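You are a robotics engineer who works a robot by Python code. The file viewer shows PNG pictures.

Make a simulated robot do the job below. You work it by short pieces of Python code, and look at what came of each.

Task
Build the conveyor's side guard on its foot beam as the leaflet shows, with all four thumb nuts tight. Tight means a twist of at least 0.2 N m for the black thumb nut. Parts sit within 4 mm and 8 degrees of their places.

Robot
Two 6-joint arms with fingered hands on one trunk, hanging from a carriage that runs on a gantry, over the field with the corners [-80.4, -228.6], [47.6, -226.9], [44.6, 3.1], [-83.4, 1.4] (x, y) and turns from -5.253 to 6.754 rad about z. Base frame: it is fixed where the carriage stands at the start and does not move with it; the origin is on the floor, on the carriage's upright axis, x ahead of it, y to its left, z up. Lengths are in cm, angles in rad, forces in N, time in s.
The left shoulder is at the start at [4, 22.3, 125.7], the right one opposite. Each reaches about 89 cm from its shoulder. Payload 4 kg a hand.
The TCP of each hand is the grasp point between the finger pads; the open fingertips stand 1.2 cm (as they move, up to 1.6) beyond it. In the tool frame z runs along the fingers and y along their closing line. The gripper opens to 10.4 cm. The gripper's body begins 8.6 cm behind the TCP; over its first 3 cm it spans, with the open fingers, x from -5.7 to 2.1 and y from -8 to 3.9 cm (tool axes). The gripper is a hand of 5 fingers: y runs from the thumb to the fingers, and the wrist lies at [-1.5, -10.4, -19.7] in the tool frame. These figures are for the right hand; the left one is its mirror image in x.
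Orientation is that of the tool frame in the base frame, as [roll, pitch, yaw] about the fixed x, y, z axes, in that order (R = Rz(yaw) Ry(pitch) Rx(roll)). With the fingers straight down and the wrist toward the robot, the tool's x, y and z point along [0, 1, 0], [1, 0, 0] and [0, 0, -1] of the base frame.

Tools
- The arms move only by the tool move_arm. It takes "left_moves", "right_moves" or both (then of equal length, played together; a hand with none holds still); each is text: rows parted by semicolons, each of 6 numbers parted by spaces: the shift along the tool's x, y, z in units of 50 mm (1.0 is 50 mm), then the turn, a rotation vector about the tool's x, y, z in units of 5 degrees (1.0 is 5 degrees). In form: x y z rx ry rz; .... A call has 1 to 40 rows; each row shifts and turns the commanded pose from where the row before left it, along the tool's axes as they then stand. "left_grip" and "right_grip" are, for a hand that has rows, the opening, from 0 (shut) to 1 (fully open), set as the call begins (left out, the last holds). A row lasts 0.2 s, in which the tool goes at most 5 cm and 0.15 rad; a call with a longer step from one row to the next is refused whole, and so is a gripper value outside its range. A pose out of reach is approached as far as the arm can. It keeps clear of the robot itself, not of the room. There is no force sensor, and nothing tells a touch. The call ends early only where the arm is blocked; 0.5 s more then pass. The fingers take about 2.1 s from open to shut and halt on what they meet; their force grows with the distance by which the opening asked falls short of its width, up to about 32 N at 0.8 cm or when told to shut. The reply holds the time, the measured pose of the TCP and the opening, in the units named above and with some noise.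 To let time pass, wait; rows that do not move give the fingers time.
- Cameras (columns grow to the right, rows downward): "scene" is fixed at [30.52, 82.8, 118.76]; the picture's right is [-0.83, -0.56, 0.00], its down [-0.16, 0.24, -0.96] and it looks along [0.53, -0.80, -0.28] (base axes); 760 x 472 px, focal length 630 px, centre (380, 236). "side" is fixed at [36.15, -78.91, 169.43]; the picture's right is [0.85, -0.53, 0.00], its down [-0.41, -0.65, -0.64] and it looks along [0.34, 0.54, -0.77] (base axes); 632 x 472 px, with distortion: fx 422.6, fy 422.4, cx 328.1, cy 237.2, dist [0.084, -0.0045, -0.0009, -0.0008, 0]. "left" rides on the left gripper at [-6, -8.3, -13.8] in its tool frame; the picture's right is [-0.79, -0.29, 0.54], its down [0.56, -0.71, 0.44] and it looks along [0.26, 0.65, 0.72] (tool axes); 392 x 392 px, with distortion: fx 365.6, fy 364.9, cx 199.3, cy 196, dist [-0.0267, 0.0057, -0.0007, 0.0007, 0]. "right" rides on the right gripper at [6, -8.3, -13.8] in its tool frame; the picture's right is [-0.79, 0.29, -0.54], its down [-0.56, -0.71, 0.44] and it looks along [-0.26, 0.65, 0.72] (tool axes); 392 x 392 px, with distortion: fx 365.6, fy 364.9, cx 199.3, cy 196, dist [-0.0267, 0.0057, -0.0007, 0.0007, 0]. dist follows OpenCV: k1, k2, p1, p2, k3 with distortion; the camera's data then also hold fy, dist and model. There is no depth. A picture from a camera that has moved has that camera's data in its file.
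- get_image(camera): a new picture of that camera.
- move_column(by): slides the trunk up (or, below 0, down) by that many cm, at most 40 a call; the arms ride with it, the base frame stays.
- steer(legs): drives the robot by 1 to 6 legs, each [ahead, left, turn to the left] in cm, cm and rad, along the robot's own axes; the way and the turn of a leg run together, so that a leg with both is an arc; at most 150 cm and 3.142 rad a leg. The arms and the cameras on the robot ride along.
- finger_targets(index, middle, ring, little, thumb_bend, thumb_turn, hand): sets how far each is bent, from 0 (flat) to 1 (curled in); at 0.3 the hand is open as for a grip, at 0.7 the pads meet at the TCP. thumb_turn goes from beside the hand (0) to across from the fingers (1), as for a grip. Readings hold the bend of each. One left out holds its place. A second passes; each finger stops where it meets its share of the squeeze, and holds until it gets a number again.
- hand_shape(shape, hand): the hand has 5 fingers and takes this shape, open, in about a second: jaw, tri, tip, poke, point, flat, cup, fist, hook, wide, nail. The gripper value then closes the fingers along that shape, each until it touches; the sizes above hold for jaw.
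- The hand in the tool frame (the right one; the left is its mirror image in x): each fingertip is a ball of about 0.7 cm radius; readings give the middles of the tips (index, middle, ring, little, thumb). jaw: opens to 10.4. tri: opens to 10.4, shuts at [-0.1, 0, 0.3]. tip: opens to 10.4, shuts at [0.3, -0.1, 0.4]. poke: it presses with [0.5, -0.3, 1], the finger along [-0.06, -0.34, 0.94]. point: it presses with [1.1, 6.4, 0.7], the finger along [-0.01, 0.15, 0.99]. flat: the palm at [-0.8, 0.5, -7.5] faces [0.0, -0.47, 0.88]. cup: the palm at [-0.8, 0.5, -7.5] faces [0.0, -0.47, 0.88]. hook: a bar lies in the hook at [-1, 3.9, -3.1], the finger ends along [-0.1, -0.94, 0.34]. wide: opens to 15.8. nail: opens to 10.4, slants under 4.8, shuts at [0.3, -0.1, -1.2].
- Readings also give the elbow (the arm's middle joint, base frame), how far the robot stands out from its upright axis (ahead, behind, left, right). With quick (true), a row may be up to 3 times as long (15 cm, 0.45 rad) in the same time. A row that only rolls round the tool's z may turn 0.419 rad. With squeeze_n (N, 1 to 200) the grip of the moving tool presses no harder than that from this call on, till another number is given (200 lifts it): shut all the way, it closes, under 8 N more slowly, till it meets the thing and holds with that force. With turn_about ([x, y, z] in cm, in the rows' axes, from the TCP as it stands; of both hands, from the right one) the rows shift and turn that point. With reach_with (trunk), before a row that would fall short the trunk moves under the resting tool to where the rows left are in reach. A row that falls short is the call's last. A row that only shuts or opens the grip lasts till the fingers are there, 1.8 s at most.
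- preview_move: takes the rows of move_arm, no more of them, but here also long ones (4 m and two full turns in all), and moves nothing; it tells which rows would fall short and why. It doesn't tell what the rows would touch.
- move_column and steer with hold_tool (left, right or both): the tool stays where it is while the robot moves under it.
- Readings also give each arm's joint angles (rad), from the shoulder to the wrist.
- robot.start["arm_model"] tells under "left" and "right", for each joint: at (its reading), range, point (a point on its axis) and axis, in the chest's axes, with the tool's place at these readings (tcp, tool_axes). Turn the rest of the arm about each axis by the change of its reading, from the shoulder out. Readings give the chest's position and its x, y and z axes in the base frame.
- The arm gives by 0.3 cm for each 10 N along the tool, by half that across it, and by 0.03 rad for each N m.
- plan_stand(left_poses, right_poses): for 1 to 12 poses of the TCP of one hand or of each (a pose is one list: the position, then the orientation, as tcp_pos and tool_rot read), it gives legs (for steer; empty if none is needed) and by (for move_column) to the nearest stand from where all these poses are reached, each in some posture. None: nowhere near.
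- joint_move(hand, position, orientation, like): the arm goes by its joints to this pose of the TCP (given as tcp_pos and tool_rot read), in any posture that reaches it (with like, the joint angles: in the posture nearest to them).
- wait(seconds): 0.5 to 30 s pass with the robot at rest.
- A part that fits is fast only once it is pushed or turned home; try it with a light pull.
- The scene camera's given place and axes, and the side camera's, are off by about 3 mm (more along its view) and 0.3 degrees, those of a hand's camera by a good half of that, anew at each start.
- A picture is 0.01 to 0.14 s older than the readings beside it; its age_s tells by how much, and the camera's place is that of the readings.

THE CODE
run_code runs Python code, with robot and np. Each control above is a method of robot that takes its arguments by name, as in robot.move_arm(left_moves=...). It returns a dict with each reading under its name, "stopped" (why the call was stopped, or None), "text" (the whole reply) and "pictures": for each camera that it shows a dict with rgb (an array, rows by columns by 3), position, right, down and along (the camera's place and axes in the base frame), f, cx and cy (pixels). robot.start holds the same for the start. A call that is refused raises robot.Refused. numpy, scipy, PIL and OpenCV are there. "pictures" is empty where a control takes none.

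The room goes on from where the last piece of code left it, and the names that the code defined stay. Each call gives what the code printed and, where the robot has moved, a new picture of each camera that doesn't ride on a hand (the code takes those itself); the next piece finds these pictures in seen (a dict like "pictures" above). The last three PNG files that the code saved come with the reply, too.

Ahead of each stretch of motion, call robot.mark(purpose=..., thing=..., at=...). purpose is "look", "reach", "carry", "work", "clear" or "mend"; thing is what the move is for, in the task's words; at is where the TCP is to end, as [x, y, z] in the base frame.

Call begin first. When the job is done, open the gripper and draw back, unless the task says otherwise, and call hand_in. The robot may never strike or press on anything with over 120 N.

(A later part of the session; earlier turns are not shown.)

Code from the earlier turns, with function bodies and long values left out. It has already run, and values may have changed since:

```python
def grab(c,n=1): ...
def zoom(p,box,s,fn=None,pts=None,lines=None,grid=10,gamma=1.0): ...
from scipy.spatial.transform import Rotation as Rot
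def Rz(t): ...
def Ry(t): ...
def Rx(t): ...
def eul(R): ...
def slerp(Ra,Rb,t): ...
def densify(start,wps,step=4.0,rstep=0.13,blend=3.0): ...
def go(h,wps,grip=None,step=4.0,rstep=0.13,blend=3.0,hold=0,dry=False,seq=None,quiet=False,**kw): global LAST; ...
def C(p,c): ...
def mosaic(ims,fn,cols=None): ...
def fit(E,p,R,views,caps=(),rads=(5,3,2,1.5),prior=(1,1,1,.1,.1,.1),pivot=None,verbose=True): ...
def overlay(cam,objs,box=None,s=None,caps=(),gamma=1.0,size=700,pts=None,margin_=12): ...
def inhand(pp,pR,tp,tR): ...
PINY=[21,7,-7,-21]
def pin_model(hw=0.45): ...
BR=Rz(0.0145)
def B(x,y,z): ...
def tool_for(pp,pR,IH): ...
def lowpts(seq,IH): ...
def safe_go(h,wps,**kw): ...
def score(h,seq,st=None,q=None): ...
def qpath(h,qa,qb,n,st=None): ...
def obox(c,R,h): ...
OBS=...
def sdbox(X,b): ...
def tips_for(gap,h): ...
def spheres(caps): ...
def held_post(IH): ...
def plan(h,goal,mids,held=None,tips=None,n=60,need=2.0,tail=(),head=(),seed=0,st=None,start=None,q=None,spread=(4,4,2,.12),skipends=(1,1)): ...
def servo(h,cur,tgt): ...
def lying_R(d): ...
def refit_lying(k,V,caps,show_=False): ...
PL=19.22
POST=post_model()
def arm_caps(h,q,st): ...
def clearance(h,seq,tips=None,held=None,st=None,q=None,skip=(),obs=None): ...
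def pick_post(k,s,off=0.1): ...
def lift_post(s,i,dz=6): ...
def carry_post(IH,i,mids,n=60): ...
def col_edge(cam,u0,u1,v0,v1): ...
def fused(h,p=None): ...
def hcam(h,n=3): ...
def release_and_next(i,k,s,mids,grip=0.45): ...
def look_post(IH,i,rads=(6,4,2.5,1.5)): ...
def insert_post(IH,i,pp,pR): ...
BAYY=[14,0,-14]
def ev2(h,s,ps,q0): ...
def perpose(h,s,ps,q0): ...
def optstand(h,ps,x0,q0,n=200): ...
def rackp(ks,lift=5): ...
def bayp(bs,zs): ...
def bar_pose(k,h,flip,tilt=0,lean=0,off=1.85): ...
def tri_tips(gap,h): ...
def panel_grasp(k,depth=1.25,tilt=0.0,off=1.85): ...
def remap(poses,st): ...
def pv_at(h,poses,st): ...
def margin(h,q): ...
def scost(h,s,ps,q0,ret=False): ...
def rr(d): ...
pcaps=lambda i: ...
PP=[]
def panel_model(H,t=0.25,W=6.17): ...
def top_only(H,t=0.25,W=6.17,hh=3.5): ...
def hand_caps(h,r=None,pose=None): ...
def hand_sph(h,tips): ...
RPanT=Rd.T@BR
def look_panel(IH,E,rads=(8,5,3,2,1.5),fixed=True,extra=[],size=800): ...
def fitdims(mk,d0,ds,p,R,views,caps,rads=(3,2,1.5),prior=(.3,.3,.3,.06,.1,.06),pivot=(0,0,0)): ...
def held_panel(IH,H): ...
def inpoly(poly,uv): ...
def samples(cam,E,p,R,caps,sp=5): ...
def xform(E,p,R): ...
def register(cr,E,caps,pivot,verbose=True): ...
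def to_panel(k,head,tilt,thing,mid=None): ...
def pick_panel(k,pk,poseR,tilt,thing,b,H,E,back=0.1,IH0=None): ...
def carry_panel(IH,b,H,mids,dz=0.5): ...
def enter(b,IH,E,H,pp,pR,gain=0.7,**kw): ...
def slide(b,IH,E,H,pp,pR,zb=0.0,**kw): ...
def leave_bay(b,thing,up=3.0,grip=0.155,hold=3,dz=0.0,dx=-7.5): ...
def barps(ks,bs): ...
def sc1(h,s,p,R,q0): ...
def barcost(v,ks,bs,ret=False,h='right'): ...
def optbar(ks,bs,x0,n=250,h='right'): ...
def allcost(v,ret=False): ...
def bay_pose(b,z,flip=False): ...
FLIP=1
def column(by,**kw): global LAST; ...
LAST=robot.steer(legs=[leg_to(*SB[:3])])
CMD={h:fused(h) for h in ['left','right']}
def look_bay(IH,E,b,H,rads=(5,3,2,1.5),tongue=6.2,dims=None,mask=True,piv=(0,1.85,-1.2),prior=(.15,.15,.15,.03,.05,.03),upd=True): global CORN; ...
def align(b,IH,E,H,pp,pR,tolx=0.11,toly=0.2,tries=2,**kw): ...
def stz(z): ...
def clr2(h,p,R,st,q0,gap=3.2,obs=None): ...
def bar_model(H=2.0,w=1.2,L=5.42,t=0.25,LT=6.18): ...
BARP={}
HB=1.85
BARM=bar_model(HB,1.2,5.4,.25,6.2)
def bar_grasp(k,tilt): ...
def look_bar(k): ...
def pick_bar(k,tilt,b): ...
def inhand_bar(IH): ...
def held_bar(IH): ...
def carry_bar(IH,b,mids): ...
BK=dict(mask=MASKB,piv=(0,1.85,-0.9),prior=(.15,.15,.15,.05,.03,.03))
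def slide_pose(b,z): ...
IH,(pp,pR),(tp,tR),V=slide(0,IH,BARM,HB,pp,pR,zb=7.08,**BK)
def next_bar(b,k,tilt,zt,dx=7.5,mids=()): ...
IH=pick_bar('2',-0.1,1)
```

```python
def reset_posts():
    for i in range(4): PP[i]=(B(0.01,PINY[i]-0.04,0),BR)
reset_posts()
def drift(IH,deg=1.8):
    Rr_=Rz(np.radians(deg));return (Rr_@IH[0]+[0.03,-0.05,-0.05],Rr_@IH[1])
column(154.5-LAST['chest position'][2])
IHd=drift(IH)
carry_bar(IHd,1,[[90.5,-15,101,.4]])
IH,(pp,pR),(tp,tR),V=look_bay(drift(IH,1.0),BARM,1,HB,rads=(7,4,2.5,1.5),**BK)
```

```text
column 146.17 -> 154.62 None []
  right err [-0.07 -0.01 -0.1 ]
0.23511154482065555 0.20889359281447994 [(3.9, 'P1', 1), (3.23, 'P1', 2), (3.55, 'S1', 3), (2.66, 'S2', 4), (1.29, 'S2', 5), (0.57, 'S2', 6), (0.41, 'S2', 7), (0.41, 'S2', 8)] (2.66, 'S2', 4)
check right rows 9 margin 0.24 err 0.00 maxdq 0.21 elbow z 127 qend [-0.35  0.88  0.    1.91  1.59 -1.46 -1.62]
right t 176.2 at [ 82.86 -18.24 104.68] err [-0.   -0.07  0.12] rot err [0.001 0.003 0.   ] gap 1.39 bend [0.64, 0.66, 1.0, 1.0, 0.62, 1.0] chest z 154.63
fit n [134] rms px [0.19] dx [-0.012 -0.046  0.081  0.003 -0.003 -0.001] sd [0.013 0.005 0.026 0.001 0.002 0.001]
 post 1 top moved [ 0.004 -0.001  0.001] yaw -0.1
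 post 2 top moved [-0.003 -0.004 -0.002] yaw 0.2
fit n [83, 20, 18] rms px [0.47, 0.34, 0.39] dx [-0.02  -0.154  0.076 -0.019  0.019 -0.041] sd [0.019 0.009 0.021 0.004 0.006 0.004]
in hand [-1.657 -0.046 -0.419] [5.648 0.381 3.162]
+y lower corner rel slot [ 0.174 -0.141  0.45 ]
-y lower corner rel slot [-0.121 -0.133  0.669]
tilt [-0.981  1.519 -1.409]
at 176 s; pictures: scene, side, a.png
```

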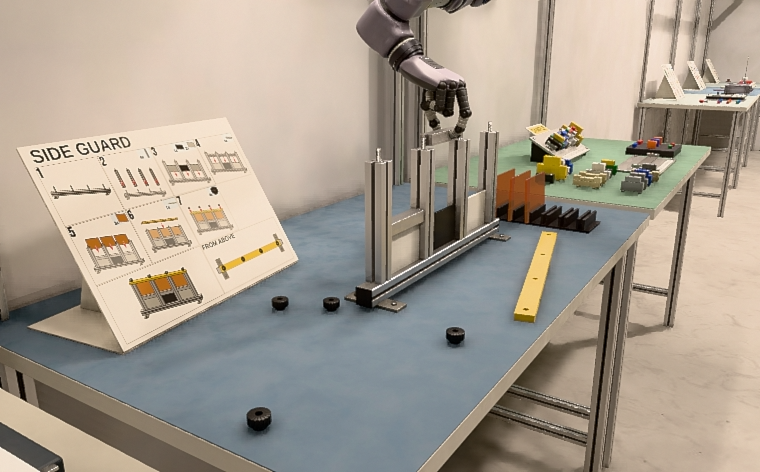

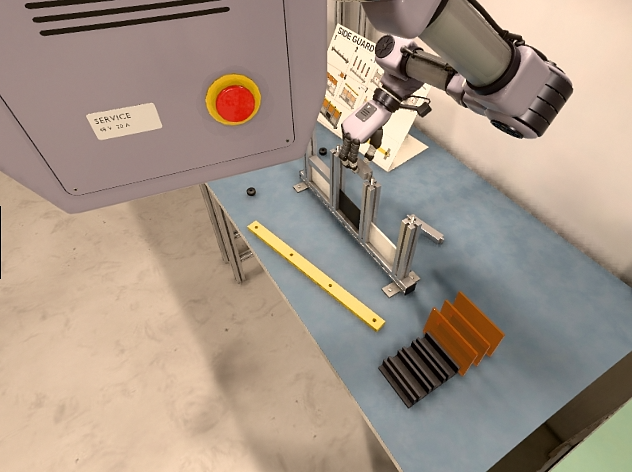

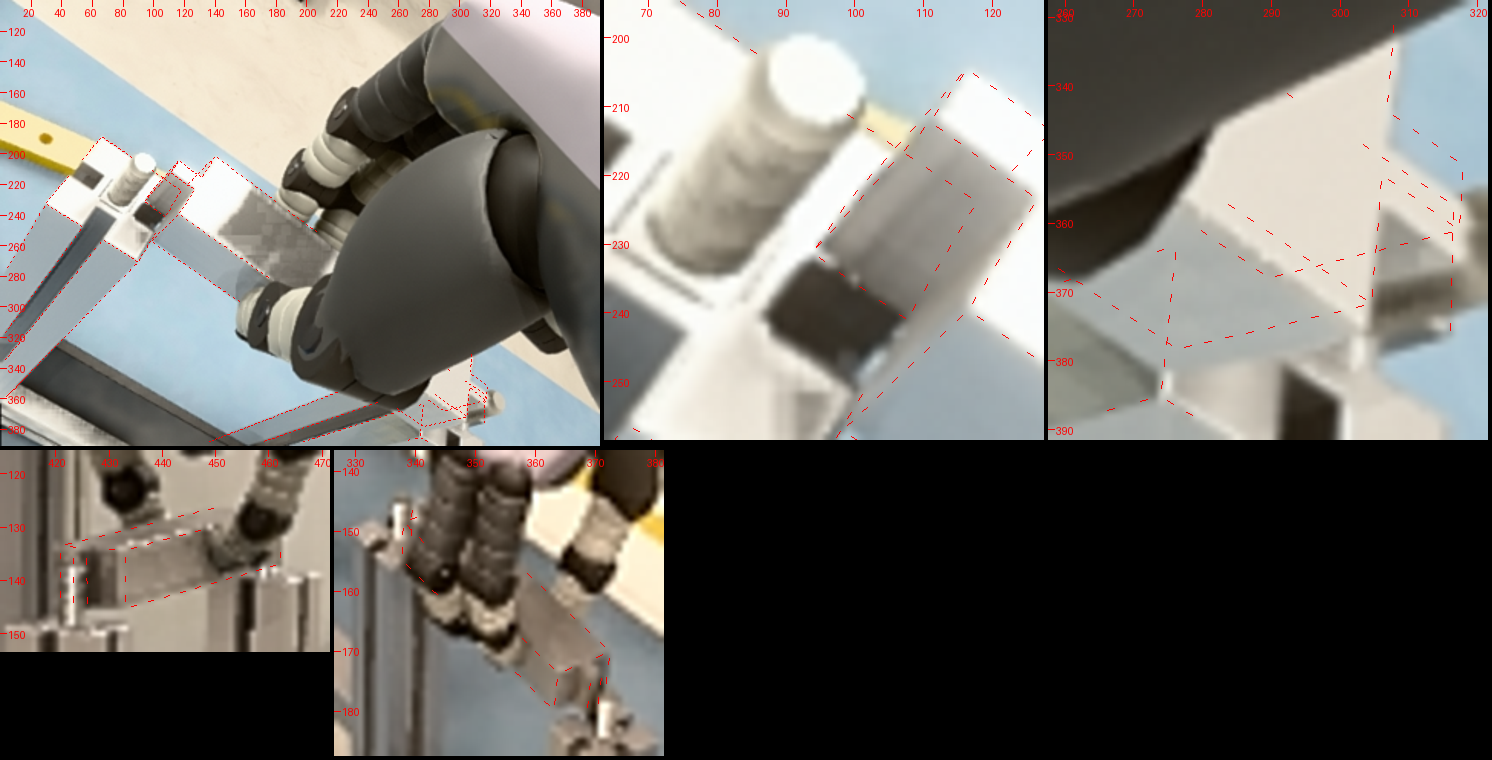

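```python
robot.mark(purpose='carry',thing='cross bar',at=B(0,BAYY[1]-1.85,8.6).tolist())
IH,(pp,pR),(tp,tR),V=align(1,IH,BARM,HB,pp,pR,tolx=0.1,toly=0.13,**BK)
IH,(pp,pR),(tp,tR),V=enter(1,IH,BARM,HB,pp,pR,**BK)
```

```text
check right rows 2 margin 0.54 err 0.00 maxdq 0.05 elbow z 133 qend [-0.35  0.86  0.    1.92  1.54 -1.47 -1.64]
right t 176.7 at [ 82.87 -17.96 104.25] err [0.03 0.1  0.01] rot err [ 0.002 -0.001  0.001] gap 1.38 bend [0.64, 0.65, 1.0, 1.0, 0.61, 1.0] chest z 154.62
fit n [73] rms px [0.23] dx [-0.037  0.003  0.005  0.003 -0.005 -0.009] sd [0.023 0.02  0.046 0.003 0.004 0.003]
 post 1 top moved [ 0.006  0.01  -0.   ] yaw -0.3
 post 2 top moved [-0.016  0.118 -0.003] yaw 1.0
fit n [105, 20, 18] rms px [0.36, 0.39, 0.4] dx [ 0.03   0.071 -0.052  0.012 -0.011  0.002] sd [0.017 0.008 0.021 0.003 0.005 0.002]
in hand [-1.715 -0.07  -0.39 ] [ 6.285 -0.269  3.017]
+y lower corner rel slot [-0.008  0.165  0.394]
-y lower corner rel slot [0.135 0.06  0.248]
tilt [ 0.701 -0.759  0.488]
check right rows 2 margin 0.53 err 0.00 maxdq 0.02 elbow z 133 qend [-0.34  0.86  0.    1.91  1.56 -1.47 -1.63]
right t 177.2 at [ 82.74 -17.96 104.28] err [-0.03  0.19  0.07] rot err [-0.004 -0.005  0.002] gap 1.38 bend [0.64, 0.65, 1.0, 1.0, 0.61, 1.0] chest z 154.63
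fit n [138] rms px [0.22] dx [-0.053 -0.066  0.09  -0.001 -0.003 -0.009] sd [0.013 0.005 0.031 0.001 0.002 0.002]
 post 1 top moved [-0.092  0.128  0.003] yaw -0.5
 post 2 top moved [-0.002  0.003 -0.   ] yaw 0.8
fit n [103, 23, 19] rms px [0.33, 0.39, 0.49] dx [ 0.005 -0.001  0.013 -0.001  0.003  0.002] sd [0.017 0.008 0.022 0.003 0.005 0.002]
in hand [-1.715 -0.074 -0.402] [ 6.116 -0.201  2.927]
+y lower corner rel slot [ 0.016 -0.04   0.214]
-y lower corner rel slot [-0.032 -0.019  0.263]
tilt [-0.164 -0.223  0.04 ]
check right rows 4 margin 0.51 err 0.00 maxdq 0.01 elbow z 132 qend [-0.33  0.83  0.    1.88  1.53 -1.49 -1.65]
right t 178.5 at [ 82.67 -18.22 103.43] err [-0.11 -0.08  0.11] rot err [-0.007 -0.001 -0.001] gap 1.33 bend [0.64, 0.64, 1.0, 1.0, 0.61, 1.0] chest z 154.63
fit n [74] rms px [0.27] dx [-0.178 -0.035 -0.079  0.006  0.     0.003] sd [0.019 0.018 0.024 0.003 0.002 0.002]
 post 1 top moved [-0.092  0.013  0.001] yaw -0.5
 post 2 top moved [ 0.011 -0.106  0.001] yaw -0.3
fit n [69, 13, 17] rms px [0.59, 0.35, 0.37] dx [-0.008 -0.031  0.355 -0.054 -0.033  0.03 ] sd [0.021 0.012 0.027 0.004 0.007 0.003]
in hand [-1.728  0.043 -0.644] [7.915 3.004 1.424]
+y lower corner rel slot [ 0.079 -0.289 -0.664]
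-y lower corner rel slot [ 0.101 -0.12   0.171]
tilt [-3.78  -1.814  0.958]
at 179 s; pictures: scene, side, a.png
```

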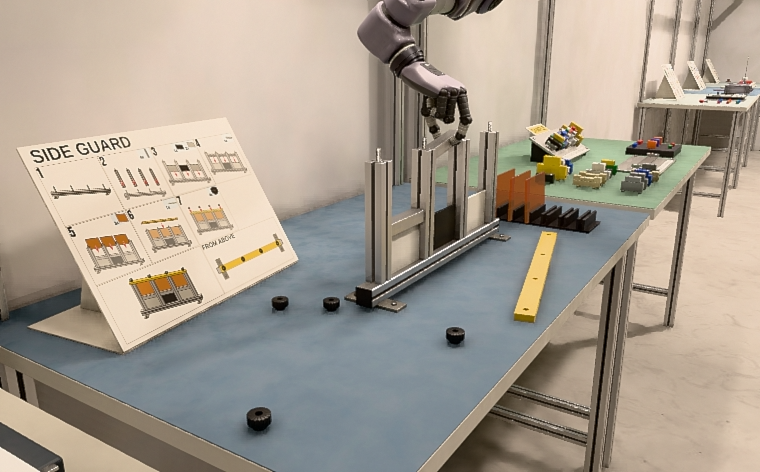

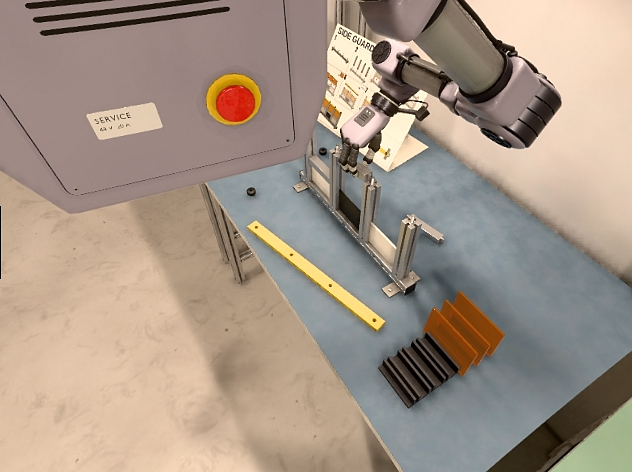

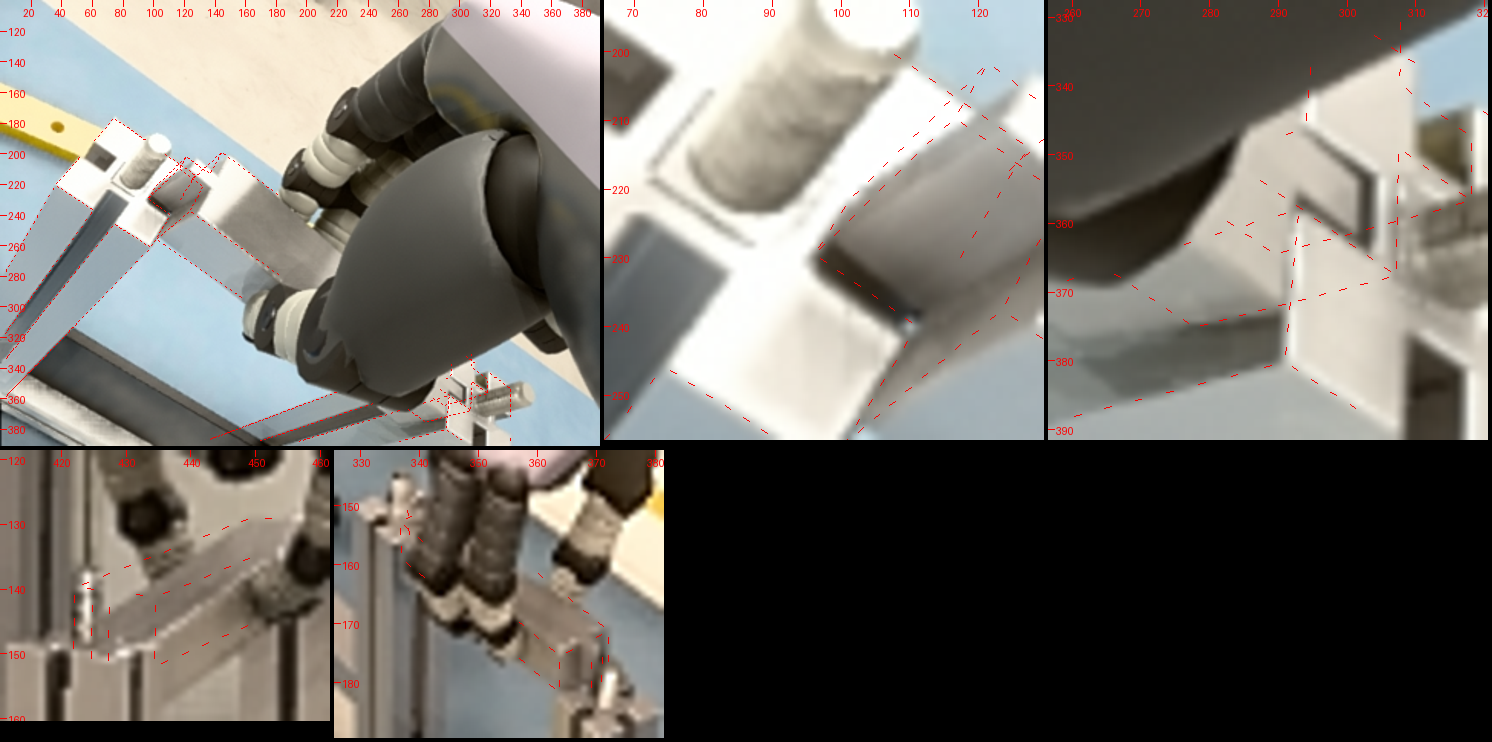

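```python
cr,(tp,tR)=hcam('right',4)
sc=C(grab('scene',6),'scene');sd=C(grab('side',6),'side')
import inspect
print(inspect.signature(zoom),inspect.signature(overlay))
ims=[zoom(cr,(60,160,220,320),5,None,grid=20),zoom(cr,(230,300,392,392),5,None,grid=20),zoom(sc,(405,105,495,175),9,None,grid=10),zoom(sd,(325,135,395,200),9,None,grid=10)]
mosaic(ims,'a.png',2)
```

```text
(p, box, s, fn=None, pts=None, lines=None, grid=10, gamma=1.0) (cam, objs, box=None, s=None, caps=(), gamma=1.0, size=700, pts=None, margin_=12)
at 179 s; pictures: a.png
```

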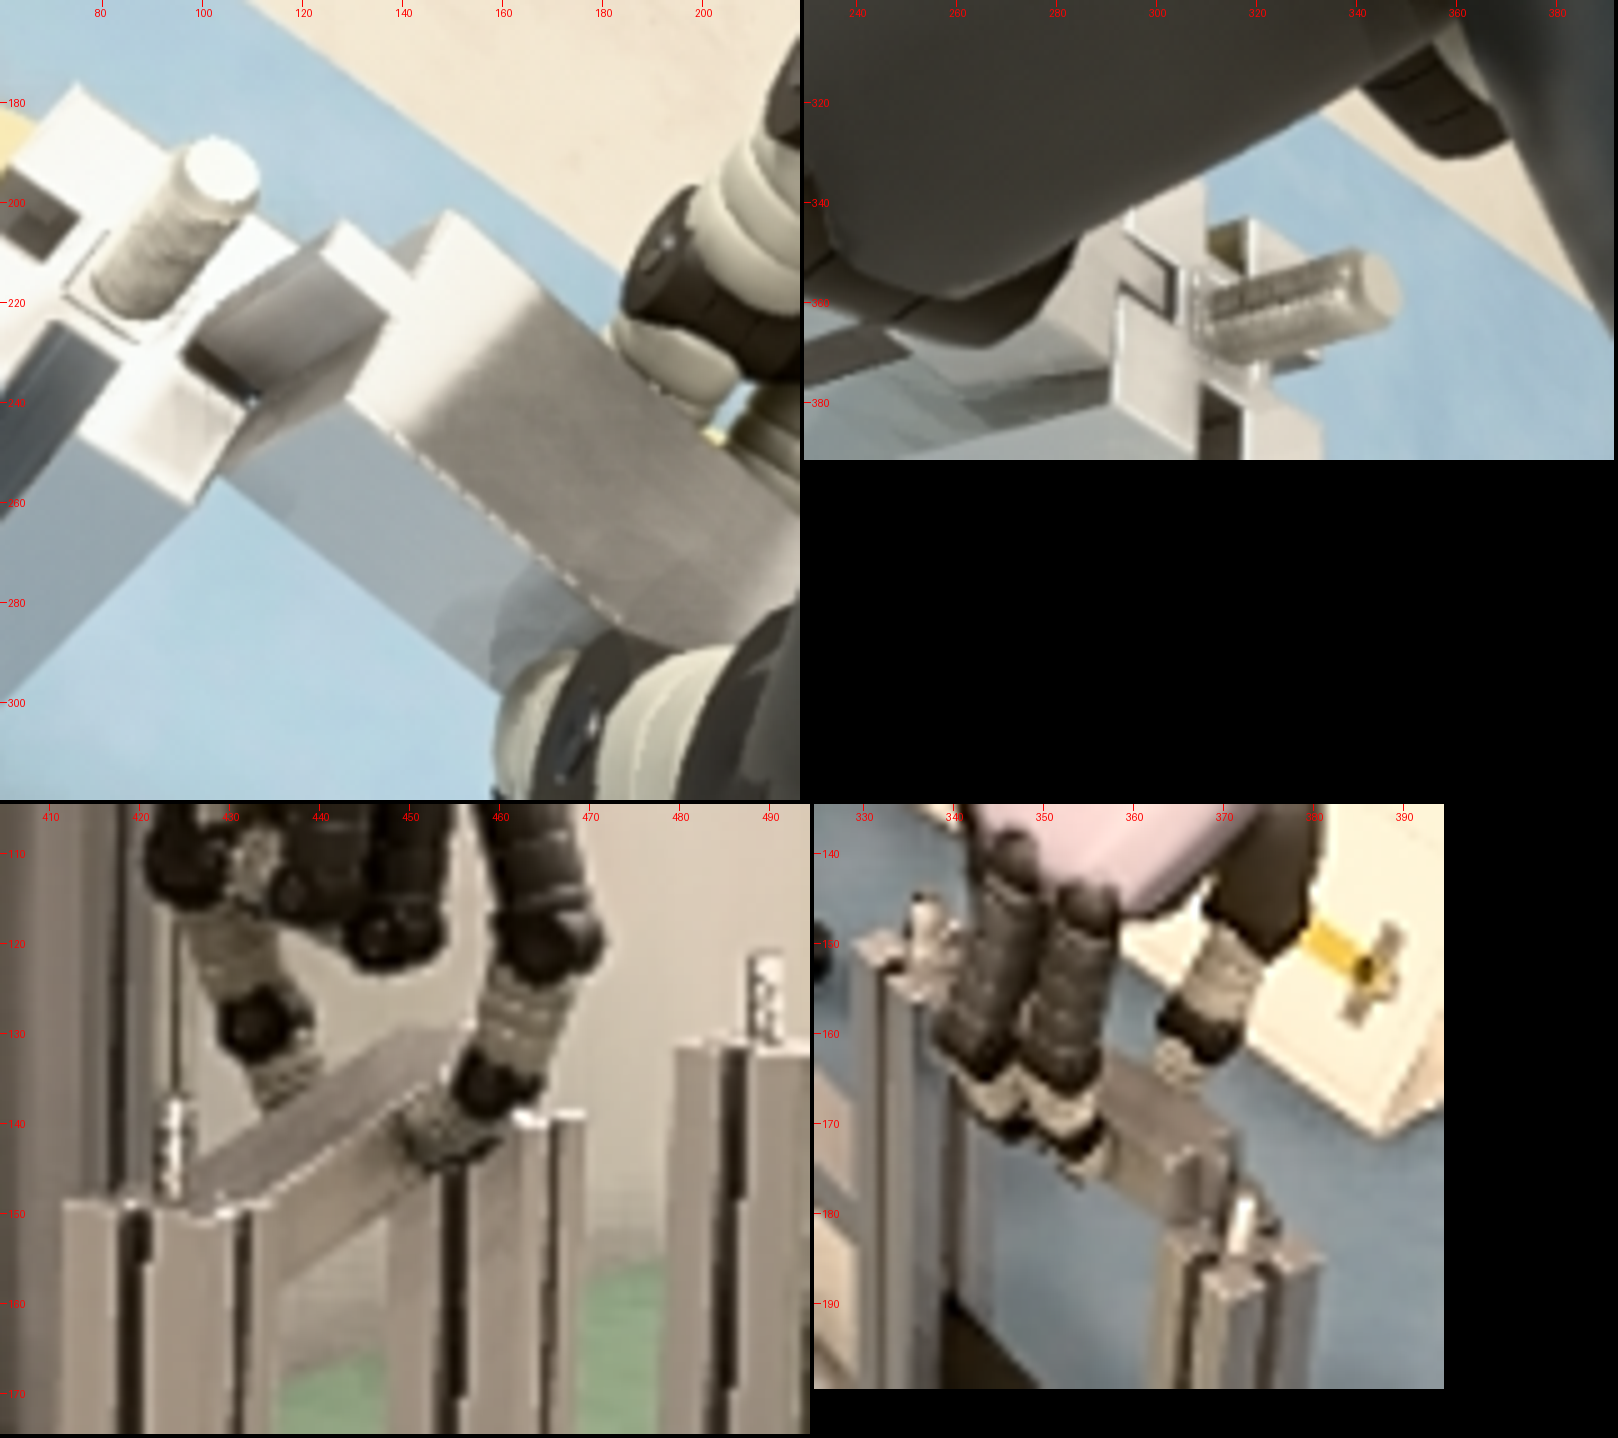

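```python
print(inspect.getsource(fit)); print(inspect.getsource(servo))
caps=hand_caps('right',pose=(tp,tR));cr['mask']=BK['mask'];cr['own']=caps
# tilted guess
Rg=BR@Rx(-0.15)@Rz(np.pi)
corner=B(0,BAYY[1]-6.2,PL)
pg=corner-Rg@np.array([0,6.2,-HB])
print(pg,Rg@np.array([0,-6.2,-HB])+pg-B(0,BAYY[1]+6.2,PL))
ocap=[(pg+Rg@np.array([x,-4.6,-z]),pg+Rg@np.array([x,4.6,-z]),0.85) for x in(-.6,0,.6) for z in(.6,1.4)]+[(pg+Rg@np.array([0,-5.9,-z]),pg+Rg@np.array([0,5.9,-z]),0.45) for z in(.3,.75,1.25,1.7)]
reset_posts()
G=xform(POST,*PP[1])+xform(POST,*PP[2])
cr2,(a,A)=register(cr,G,caps+ocap,B(0,BAYY[1],PL))
for i in(1,2):
    n_=fit(POST,*PP[i],[cr2],caps+ocap,rads=(2.5,1.5),prior=(.02,.02,.01,.004,.004,.02),verbose=False);print(i,n_[0]+n_[1][:,2]*PL-PP[i][0]-PP[i][1][:,2]*PL,np.degrees(eul(BR.T@n_[1])));PP[i]=n_
G=xform(POST,*PP[1])+xform(POST,*PP[2])
pcap=[(B(0,y,1.5),B(0,y,PL-1.8),1.9) for y in PINY]
pb_,Rb_=fit(BARM,pg,Rg,[cr2,sc,sd],caps+pcap,rads=(5,3,2,1.5),prior=(.15,.15,.15,.05,.05,.03),pivot=(0,1.85,-.9))
print(np.degrees(Rot.from_matrix(BR.T@Rb_@Rz(np.pi)).as_rotvec()))
for s,i in((1,1),(-1,2)):
    print(s,BR.T@(pb_+Rb_@np.array([0,-s*6.2,-HB])-PP[i][0]-PP[i][1]@np.array([0,-s*.8,PL])))
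objs=[(BARM,pb_,Rb_),(G,np.zeros(3),np.eye(3))]
mosaic([overlay(cr2,objs,caps=caps,size=900,box=(80,190,160,270)),overlay(cr2,objs,caps=caps,size=900,box=(250,312,330,392)),overlay(sc,objs[:1],caps=caps,size=600),overlay(sd,objs[:1],caps=caps,size=600)],'a.png',2)
```

```text
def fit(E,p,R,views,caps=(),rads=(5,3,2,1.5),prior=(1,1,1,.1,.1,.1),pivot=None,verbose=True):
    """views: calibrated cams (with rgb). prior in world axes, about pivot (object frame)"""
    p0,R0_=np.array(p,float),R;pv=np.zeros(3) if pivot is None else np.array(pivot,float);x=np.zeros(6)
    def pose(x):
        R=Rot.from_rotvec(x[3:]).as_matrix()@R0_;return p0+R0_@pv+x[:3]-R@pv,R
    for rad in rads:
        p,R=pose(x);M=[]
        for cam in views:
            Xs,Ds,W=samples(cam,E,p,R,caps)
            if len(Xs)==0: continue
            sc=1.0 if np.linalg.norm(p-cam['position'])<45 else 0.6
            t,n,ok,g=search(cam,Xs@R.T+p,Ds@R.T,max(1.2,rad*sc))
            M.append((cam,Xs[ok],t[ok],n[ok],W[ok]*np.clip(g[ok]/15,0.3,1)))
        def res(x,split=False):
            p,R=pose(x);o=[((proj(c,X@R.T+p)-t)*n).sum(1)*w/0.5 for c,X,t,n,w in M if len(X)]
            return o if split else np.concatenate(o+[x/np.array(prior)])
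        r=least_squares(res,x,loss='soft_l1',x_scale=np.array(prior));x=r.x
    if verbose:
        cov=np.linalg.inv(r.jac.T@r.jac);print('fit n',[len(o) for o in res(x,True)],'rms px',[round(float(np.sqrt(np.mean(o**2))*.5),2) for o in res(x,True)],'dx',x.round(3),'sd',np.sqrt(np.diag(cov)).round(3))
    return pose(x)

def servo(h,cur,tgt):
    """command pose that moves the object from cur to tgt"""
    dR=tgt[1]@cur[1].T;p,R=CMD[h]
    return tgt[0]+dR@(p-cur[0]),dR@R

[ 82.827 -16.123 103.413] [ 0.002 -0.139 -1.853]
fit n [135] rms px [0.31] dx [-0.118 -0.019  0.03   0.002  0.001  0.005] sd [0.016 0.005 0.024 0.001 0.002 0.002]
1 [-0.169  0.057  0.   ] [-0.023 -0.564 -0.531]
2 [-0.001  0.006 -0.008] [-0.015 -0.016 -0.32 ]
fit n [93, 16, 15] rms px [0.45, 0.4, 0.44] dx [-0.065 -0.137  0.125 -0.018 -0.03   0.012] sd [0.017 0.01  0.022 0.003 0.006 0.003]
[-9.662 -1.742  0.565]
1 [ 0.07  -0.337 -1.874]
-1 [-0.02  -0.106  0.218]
at 179 s; pictures: a.png
```

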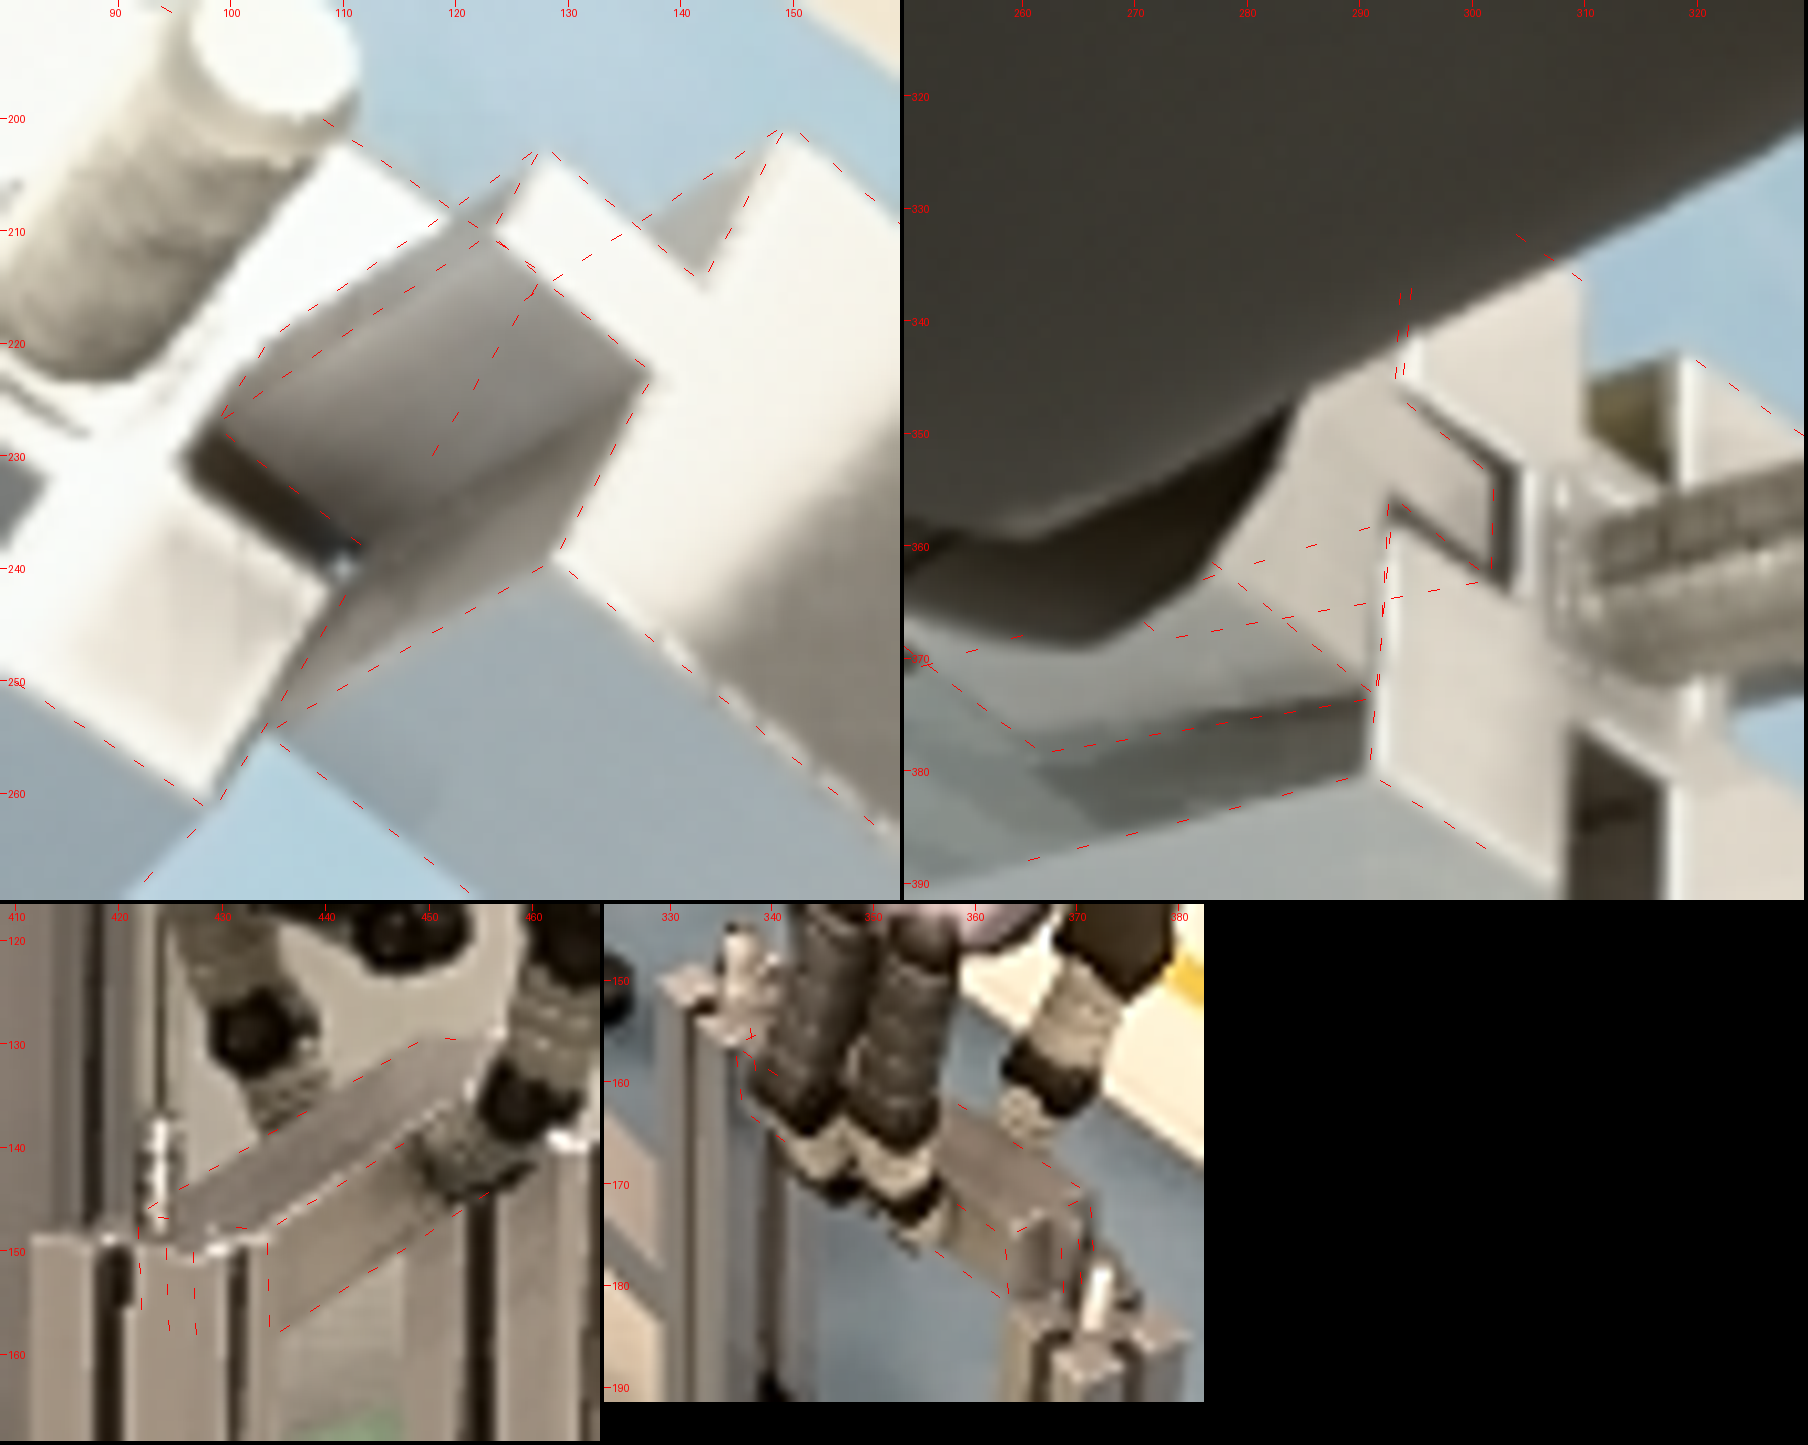

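```python
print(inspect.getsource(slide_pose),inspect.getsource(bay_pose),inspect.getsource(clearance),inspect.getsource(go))
tp2,tR2=A.T@(tp-a),A.T@tR
IHt=inhand(pb_,Rb_,tp2,tR2);print(IHt[0],np.degrees(Rot.from_matrix(IHt[1]@RPanT.T).as_rotvec()))
for lv in (0,3,5,7,9.7):
    tg=slide_pose(1,HB+7.15);Rt=BR@Rx(np.radians(-9.7+lv))@BR.T@tg[1]
    wf=servo('right',(pb_,Rb_),(tg[0],Rt))
    w,dq,cl,q=clearance('right',densify(CMD['right'],[wf],step=2),skip=['low1','bar1']);print(lv,w,min(cl),np.degrees(eul(wf[1])).round(1))
```

```text
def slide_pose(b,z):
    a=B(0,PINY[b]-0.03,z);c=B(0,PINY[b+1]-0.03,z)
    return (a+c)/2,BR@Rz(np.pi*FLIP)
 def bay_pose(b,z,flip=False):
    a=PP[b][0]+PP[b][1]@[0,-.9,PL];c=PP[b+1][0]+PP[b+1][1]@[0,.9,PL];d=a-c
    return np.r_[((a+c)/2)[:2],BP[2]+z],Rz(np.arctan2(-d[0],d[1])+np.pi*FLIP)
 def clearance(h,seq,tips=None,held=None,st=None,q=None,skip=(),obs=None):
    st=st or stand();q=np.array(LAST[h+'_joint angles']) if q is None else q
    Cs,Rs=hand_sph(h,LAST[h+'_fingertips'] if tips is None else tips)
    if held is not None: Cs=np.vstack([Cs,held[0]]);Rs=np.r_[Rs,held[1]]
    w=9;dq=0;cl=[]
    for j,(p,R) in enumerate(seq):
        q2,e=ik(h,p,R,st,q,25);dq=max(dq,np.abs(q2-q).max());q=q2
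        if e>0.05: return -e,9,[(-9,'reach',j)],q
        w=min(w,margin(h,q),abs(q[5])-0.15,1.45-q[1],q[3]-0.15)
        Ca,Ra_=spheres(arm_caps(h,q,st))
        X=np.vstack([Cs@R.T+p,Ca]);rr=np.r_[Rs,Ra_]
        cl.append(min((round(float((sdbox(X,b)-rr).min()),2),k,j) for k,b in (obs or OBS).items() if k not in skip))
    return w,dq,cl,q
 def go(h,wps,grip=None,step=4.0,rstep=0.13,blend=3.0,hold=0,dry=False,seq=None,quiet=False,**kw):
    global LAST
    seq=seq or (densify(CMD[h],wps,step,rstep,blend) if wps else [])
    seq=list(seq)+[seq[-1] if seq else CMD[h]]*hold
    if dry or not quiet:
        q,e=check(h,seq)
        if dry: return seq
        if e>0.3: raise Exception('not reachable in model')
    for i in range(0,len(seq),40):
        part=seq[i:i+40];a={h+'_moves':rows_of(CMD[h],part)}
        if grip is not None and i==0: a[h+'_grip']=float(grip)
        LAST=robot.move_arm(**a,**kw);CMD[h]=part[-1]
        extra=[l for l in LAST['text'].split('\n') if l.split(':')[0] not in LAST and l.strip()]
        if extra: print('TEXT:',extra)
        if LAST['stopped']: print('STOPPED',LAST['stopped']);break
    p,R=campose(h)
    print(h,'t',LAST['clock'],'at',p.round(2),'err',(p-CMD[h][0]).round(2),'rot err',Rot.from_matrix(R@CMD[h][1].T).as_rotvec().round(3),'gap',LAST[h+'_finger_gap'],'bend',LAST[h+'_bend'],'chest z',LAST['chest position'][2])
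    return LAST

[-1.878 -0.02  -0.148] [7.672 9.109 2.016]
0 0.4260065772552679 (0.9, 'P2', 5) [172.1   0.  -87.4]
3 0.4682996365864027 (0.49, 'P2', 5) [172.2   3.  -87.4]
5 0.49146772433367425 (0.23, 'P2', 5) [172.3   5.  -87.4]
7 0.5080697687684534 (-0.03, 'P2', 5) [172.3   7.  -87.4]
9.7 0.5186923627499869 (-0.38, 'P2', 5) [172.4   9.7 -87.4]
at 179 s; pictures: none, as the robot has not moved
```

```python
robot.mark(purpose='mend',thing='cross bar',at=(CMD['right'][0]+[.15,0,.25]).tolist())
cn=pb_+Rb_@np.array([0,6.2,-HB])
Rt=BR@Rx(np.radians(3))@Ry(np.radians(0.8))@BR.T@Rb_
pt=cn+[0.17,0.04,0.04]-Rt@np.array([0,6.2,-HB])
w1=servo('right',(pb_,Rb_),(pt,Rt));print(w1[0]-CMD['right'][0])
go('right',[w1],step=0.3,hold=1)
def look_t(IHt,b=1,box1=(80,190,160,270),box2=(250,312,330,392)):
    cr,(tp,tR)=hcam('right',4);sc=C(grab('scene',5),'scene');sd=C(grab('side',5),'side')
    caps=hand_caps('right',pose=(tp,tR));cr['mask']=BK['mask'];cr['own']=caps
    pg,Rg=tp+tR@IHt[0],tR@IHt[1]
    ocap=[(pg+Rg@np.array([x,-4.6,-z]),pg+Rg@np.array([x,4.6,-z]),0.85) for x in(-.6,0,.6) for z in(.6,1.4)]+[(pg+Rg@np.array([0,-5.9,-z]),pg+Rg@np.array([0,5.9,-z]),0.45) for z in(.3,.75,1.25,1.7)]
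    reset_posts();G=xform(POST,*PP[b])+xform(POST,*PP[b+1])
    cr2,(a,A)=register(cr,G,caps+ocap,B(0,BAYY[b],PL));tp2,tR2=A.T@(tp-a),A.T@tR
    pcap=[(B(0,y,1.5),B(0,y,PL-1.8),1.9) for y in PINY]
    pb_,Rb_=fit(BARM,tp2+tR2@IHt[0],tR2@IHt[1],[cr2,sc,sd],caps+pcap,rads=(6,4,2.5,1.5),prior=(.15,.15,.15,.05,.05,.03),pivot=(0,1.85,-.9))
    print(np.degrees(Rot.from_matrix(BR.T@Rb_@Rz(np.pi)).as_rotvec()))
    for s,i in((1,b),(-1,b+1)):
        print(s,BR.T@(pb_+Rb_@np.array([0,-s*6.2,-HB])-PP[i][0]-PP[i][1]@np.array([0,-s*.8,PL])))
    objs=[(BARM,pb_,Rb_),(G,np.zeros(3),np.eye(3))]
    mosaic([overlay(cr2,objs,caps=caps,size=800,box=box1),overlay(cr2,objs,caps=caps,size=800,box=box2),overlay(sc,objs[:1],caps=caps,size=500),overlay(sd,objs[:1],caps=caps,size=500)],'a.png',2)
    IHt=inhand(pb_,Rb_,tp2,tR2);print(IHt[0],np.degrees(Rot.from_matrix(IHt[1]@RPanT.T).as_rotvec()))
    return IHt,(pb_,Rb_)
IHt,(pb_,Rb_)=look_t(IHt)
```

```text
[0.179 0.003 0.277]
check right rows 3 margin 0.55 err 0.00 maxdq 0.04 elbow z 132 qend [-0.37  0.88  0.    1.9   1.59 -1.41 -1.71]
right t 179.3 at [ 82.91 -18.06 103.58] err [-0.05  0.08 -0.01] rot err [-0.007  0.001 -0.004] gap 1.32 bend [0.64, 0.64, 1.0, 1.0, 0.61, 1.0] chest z 154.63
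fit n [102] rms px [0.34] dx [-0.166  0.025 -0.217  0.012 -0.002  0.   ] sd [0.019 0.013 0.034 0.002 0.002 0.002]
fit n [91, 18, 18] rms px [0.44, 0.48, 0.4] dx [-0.099  0.043 -0.107  0.007 -0.02   0.01 ] sd [0.02  0.011 0.024 0.003 0.006 0.003]
[-6.861 -1.94   1.233]
1 [-0.038 -0.077 -1.108]
-1 [0.203 0.014 0.378]
[-1.919  0.097 -0.036] [8.852 8.783 1.464]
at 179 s; pictures: scene, side, a.png
```

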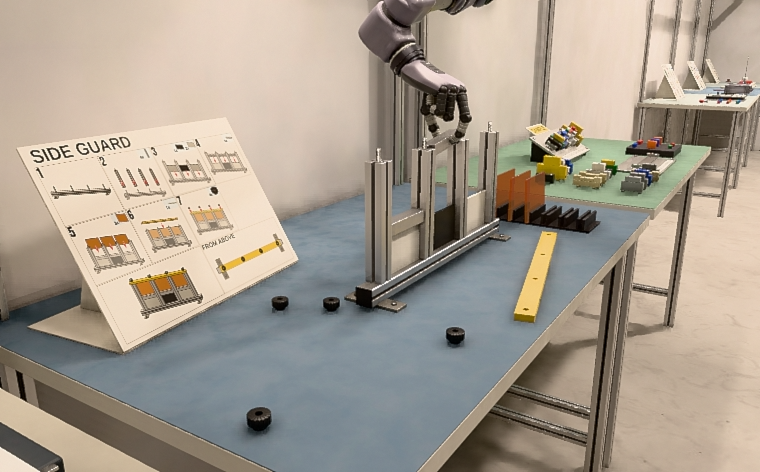

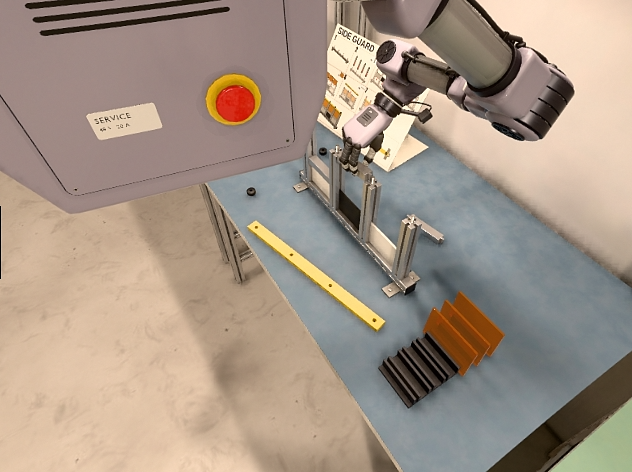

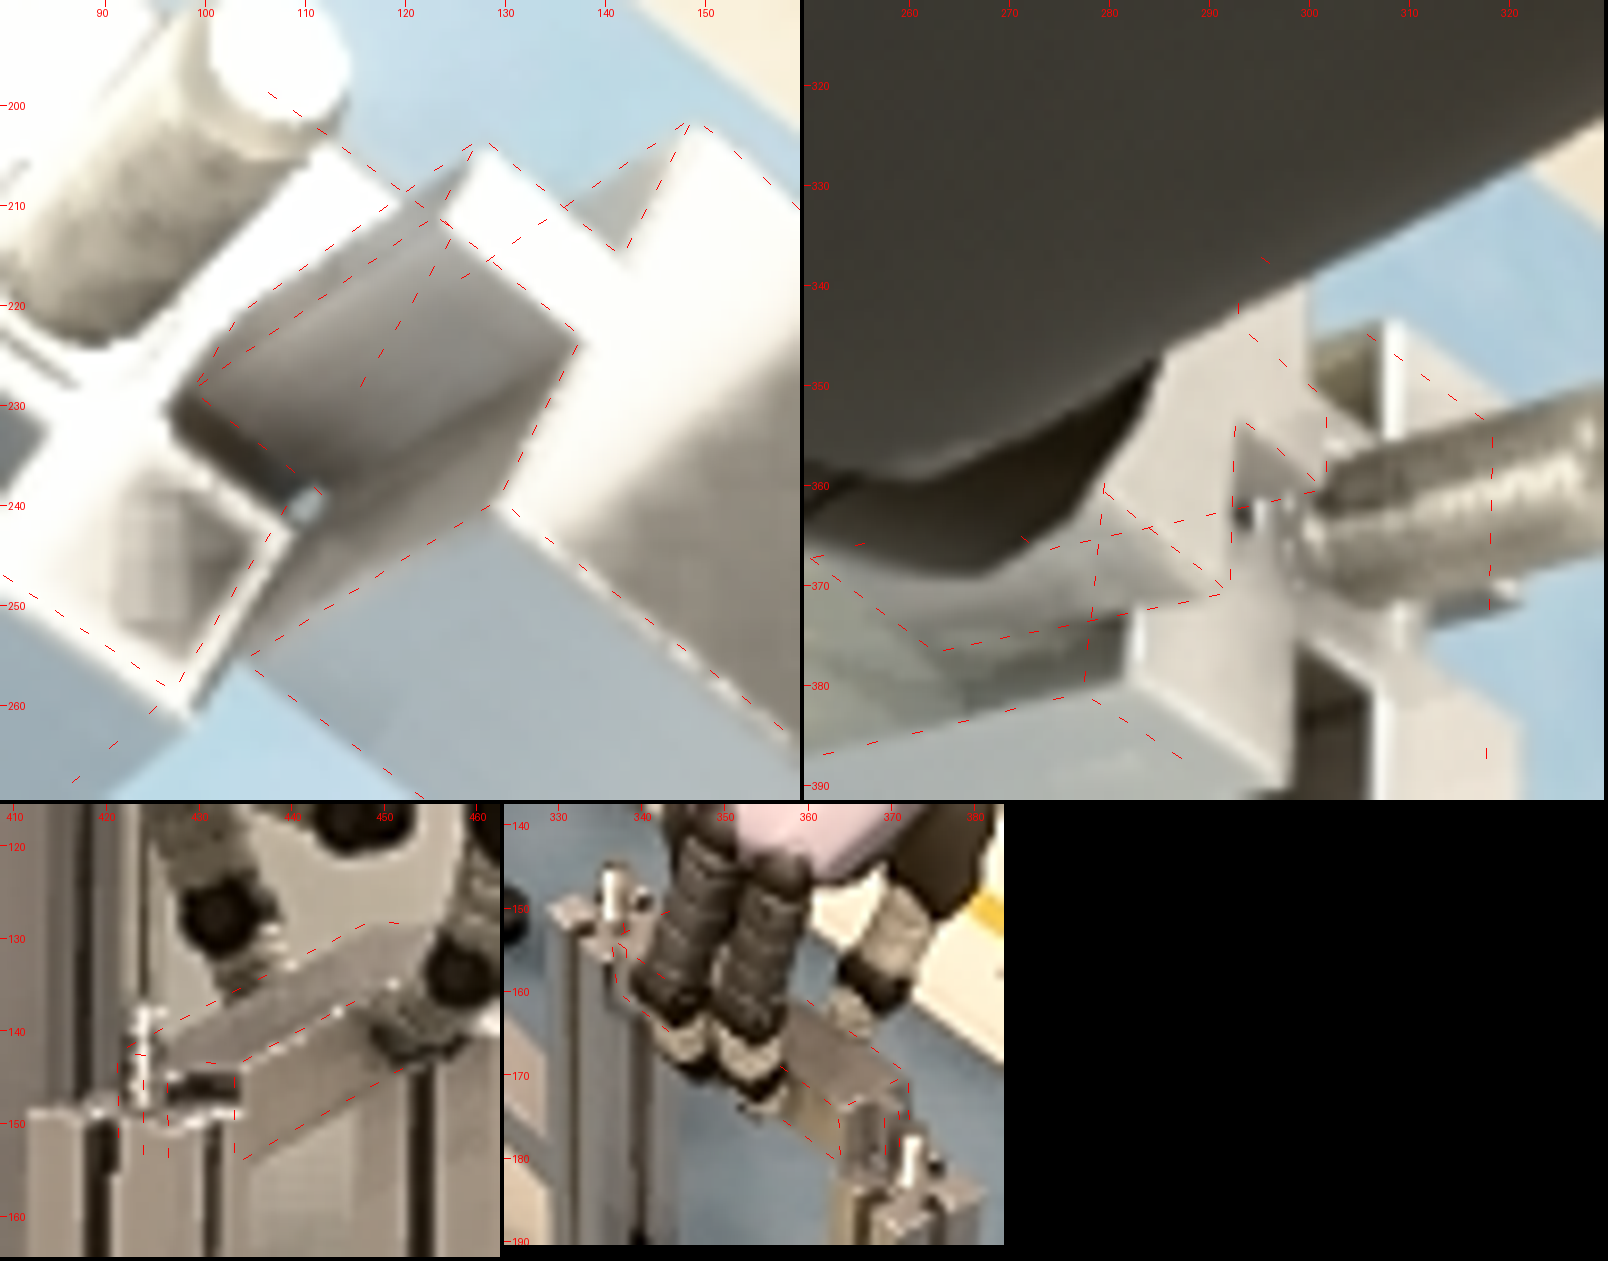

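```python
cr,(tp,tR)=hcam('right',4);sc=C(grab('scene',8),'scene');sd=C(grab('side',8),'side')
caps=hand_caps('right',pose=(tp,tR));cr['mask']=BK['mask'];cr['own']=caps
pg,Rg=tp+tR@IHt[0],tR@IHt[1]
ocap=[(pg+Rg@np.array([x,-4.6,-z]),pg+Rg@np.array([x,4.6,-z]),0.85) for x in(-.6,0,.6) for z in(.6,1.4)]+[(pg+Rg@np.array([0,-5.9,-z]),pg+Rg@np.array([0,5.9,-z]),0.45) for z in(.3,.75,1.25,1.7)]
reset_posts()
Q={}
for i in (1,2):
    Q[i]=fit(POST,*PP[i],[sc,sd],caps+ocap,rads=(2.5,1.5),prior=(.02,.02,.01,.01,.01,.03));print(i,'fixed cams: top moved',Q[i][0]+Q[i][1][:,2]*PL-PP[i][0]-PP[i][1][:,2]*PL)
for i in (1,2):
    Q[i]=fit(POST,*PP[i],[cr],caps+ocap,rads=(6,4,2.5,1.5),prior=(.2,.2,.1,.01,.01,.03));print(i,'hand cam: top moved',Q[i][0]+Q[i][1][:,2]*PL-PP[i][0]-PP[i][1][:,2]*PL,'foot',Q[i][0]-PP[i][0])
pb_,Rb_=fit(BARM,pg,Rg,[cr],caps,rads=(4,2.5,1.5),prior=(.15,.15,.1,.03,.03,.03),pivot=(0,1.85,-.9))
for s,i in((1,1),(-1,2)):
    print(s,BR.T@(pb_+Rb_@np.array([0,-s*6.2,-HB])-Q[i][0]-Q[i][1]@np.array([0,-s*.8,PL])))
objs=[(BARM,pb_,Rb_),(POST,*Q[1]),(POST,*Q[2])]
mosaic([overlay(cr,objs,caps=caps,size=900,box=(0,140,392,392)),overlay(cr,objs,caps=caps,size=900,box=(70,190,150,270)),overlay(cr,objs,caps=caps,size=700,box=(250,312,330,392))],'a.png',2)
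```

```text
fit n [147, 61] rms px [0.26, 0.22] dx [ 0.003 -0.012  0.     0.004 -0.008 -0.008] sd [0.016 0.023 0.01  0.003 0.002 0.01 ]
1 fixed cams: top moved [-0.144 -0.084 -0.   ]
fit n [116, 73] rms px [0.2, 0.24] dx [ 0.01  -0.002 -0.    -0.003  0.01  -0.002] sd [0.018 0.019 0.01  0.002 0.002 0.011]
2 fixed cams: top moved [ 0.207  0.049 -0.001]
fit n [63] rms px [0.17] dx [-0.063  0.202  0.012  0.004 -0.011  0.008] sd [0.117 0.125 0.074 0.005 0.005 0.01 ]
1 hand cam: top moved [-0.277  0.124  0.01 ] foot [-0.063  0.202  0.012]
fit n [87] rms px [0.26] dx [ 0.054  0.102 -0.065 -0.001  0.    -0.004] sd [0.086 0.03  0.037 0.002 0.004 0.005]
2 hand cam: top moved [ 0.062  0.124 -0.065] foot [ 0.054  0.102 -0.065]
fit n [93] rms px [0.43] dx [ 0.001  0.001  0.001 -0.001 -0.001  0.001] sd [0.028 0.014 0.034 0.003 0.006 0.003]
1 [ 0.06  -0.166 -1.265]
-1 [-0.022 -0.085  0.158]
at 179 s; pictures: a.png
```

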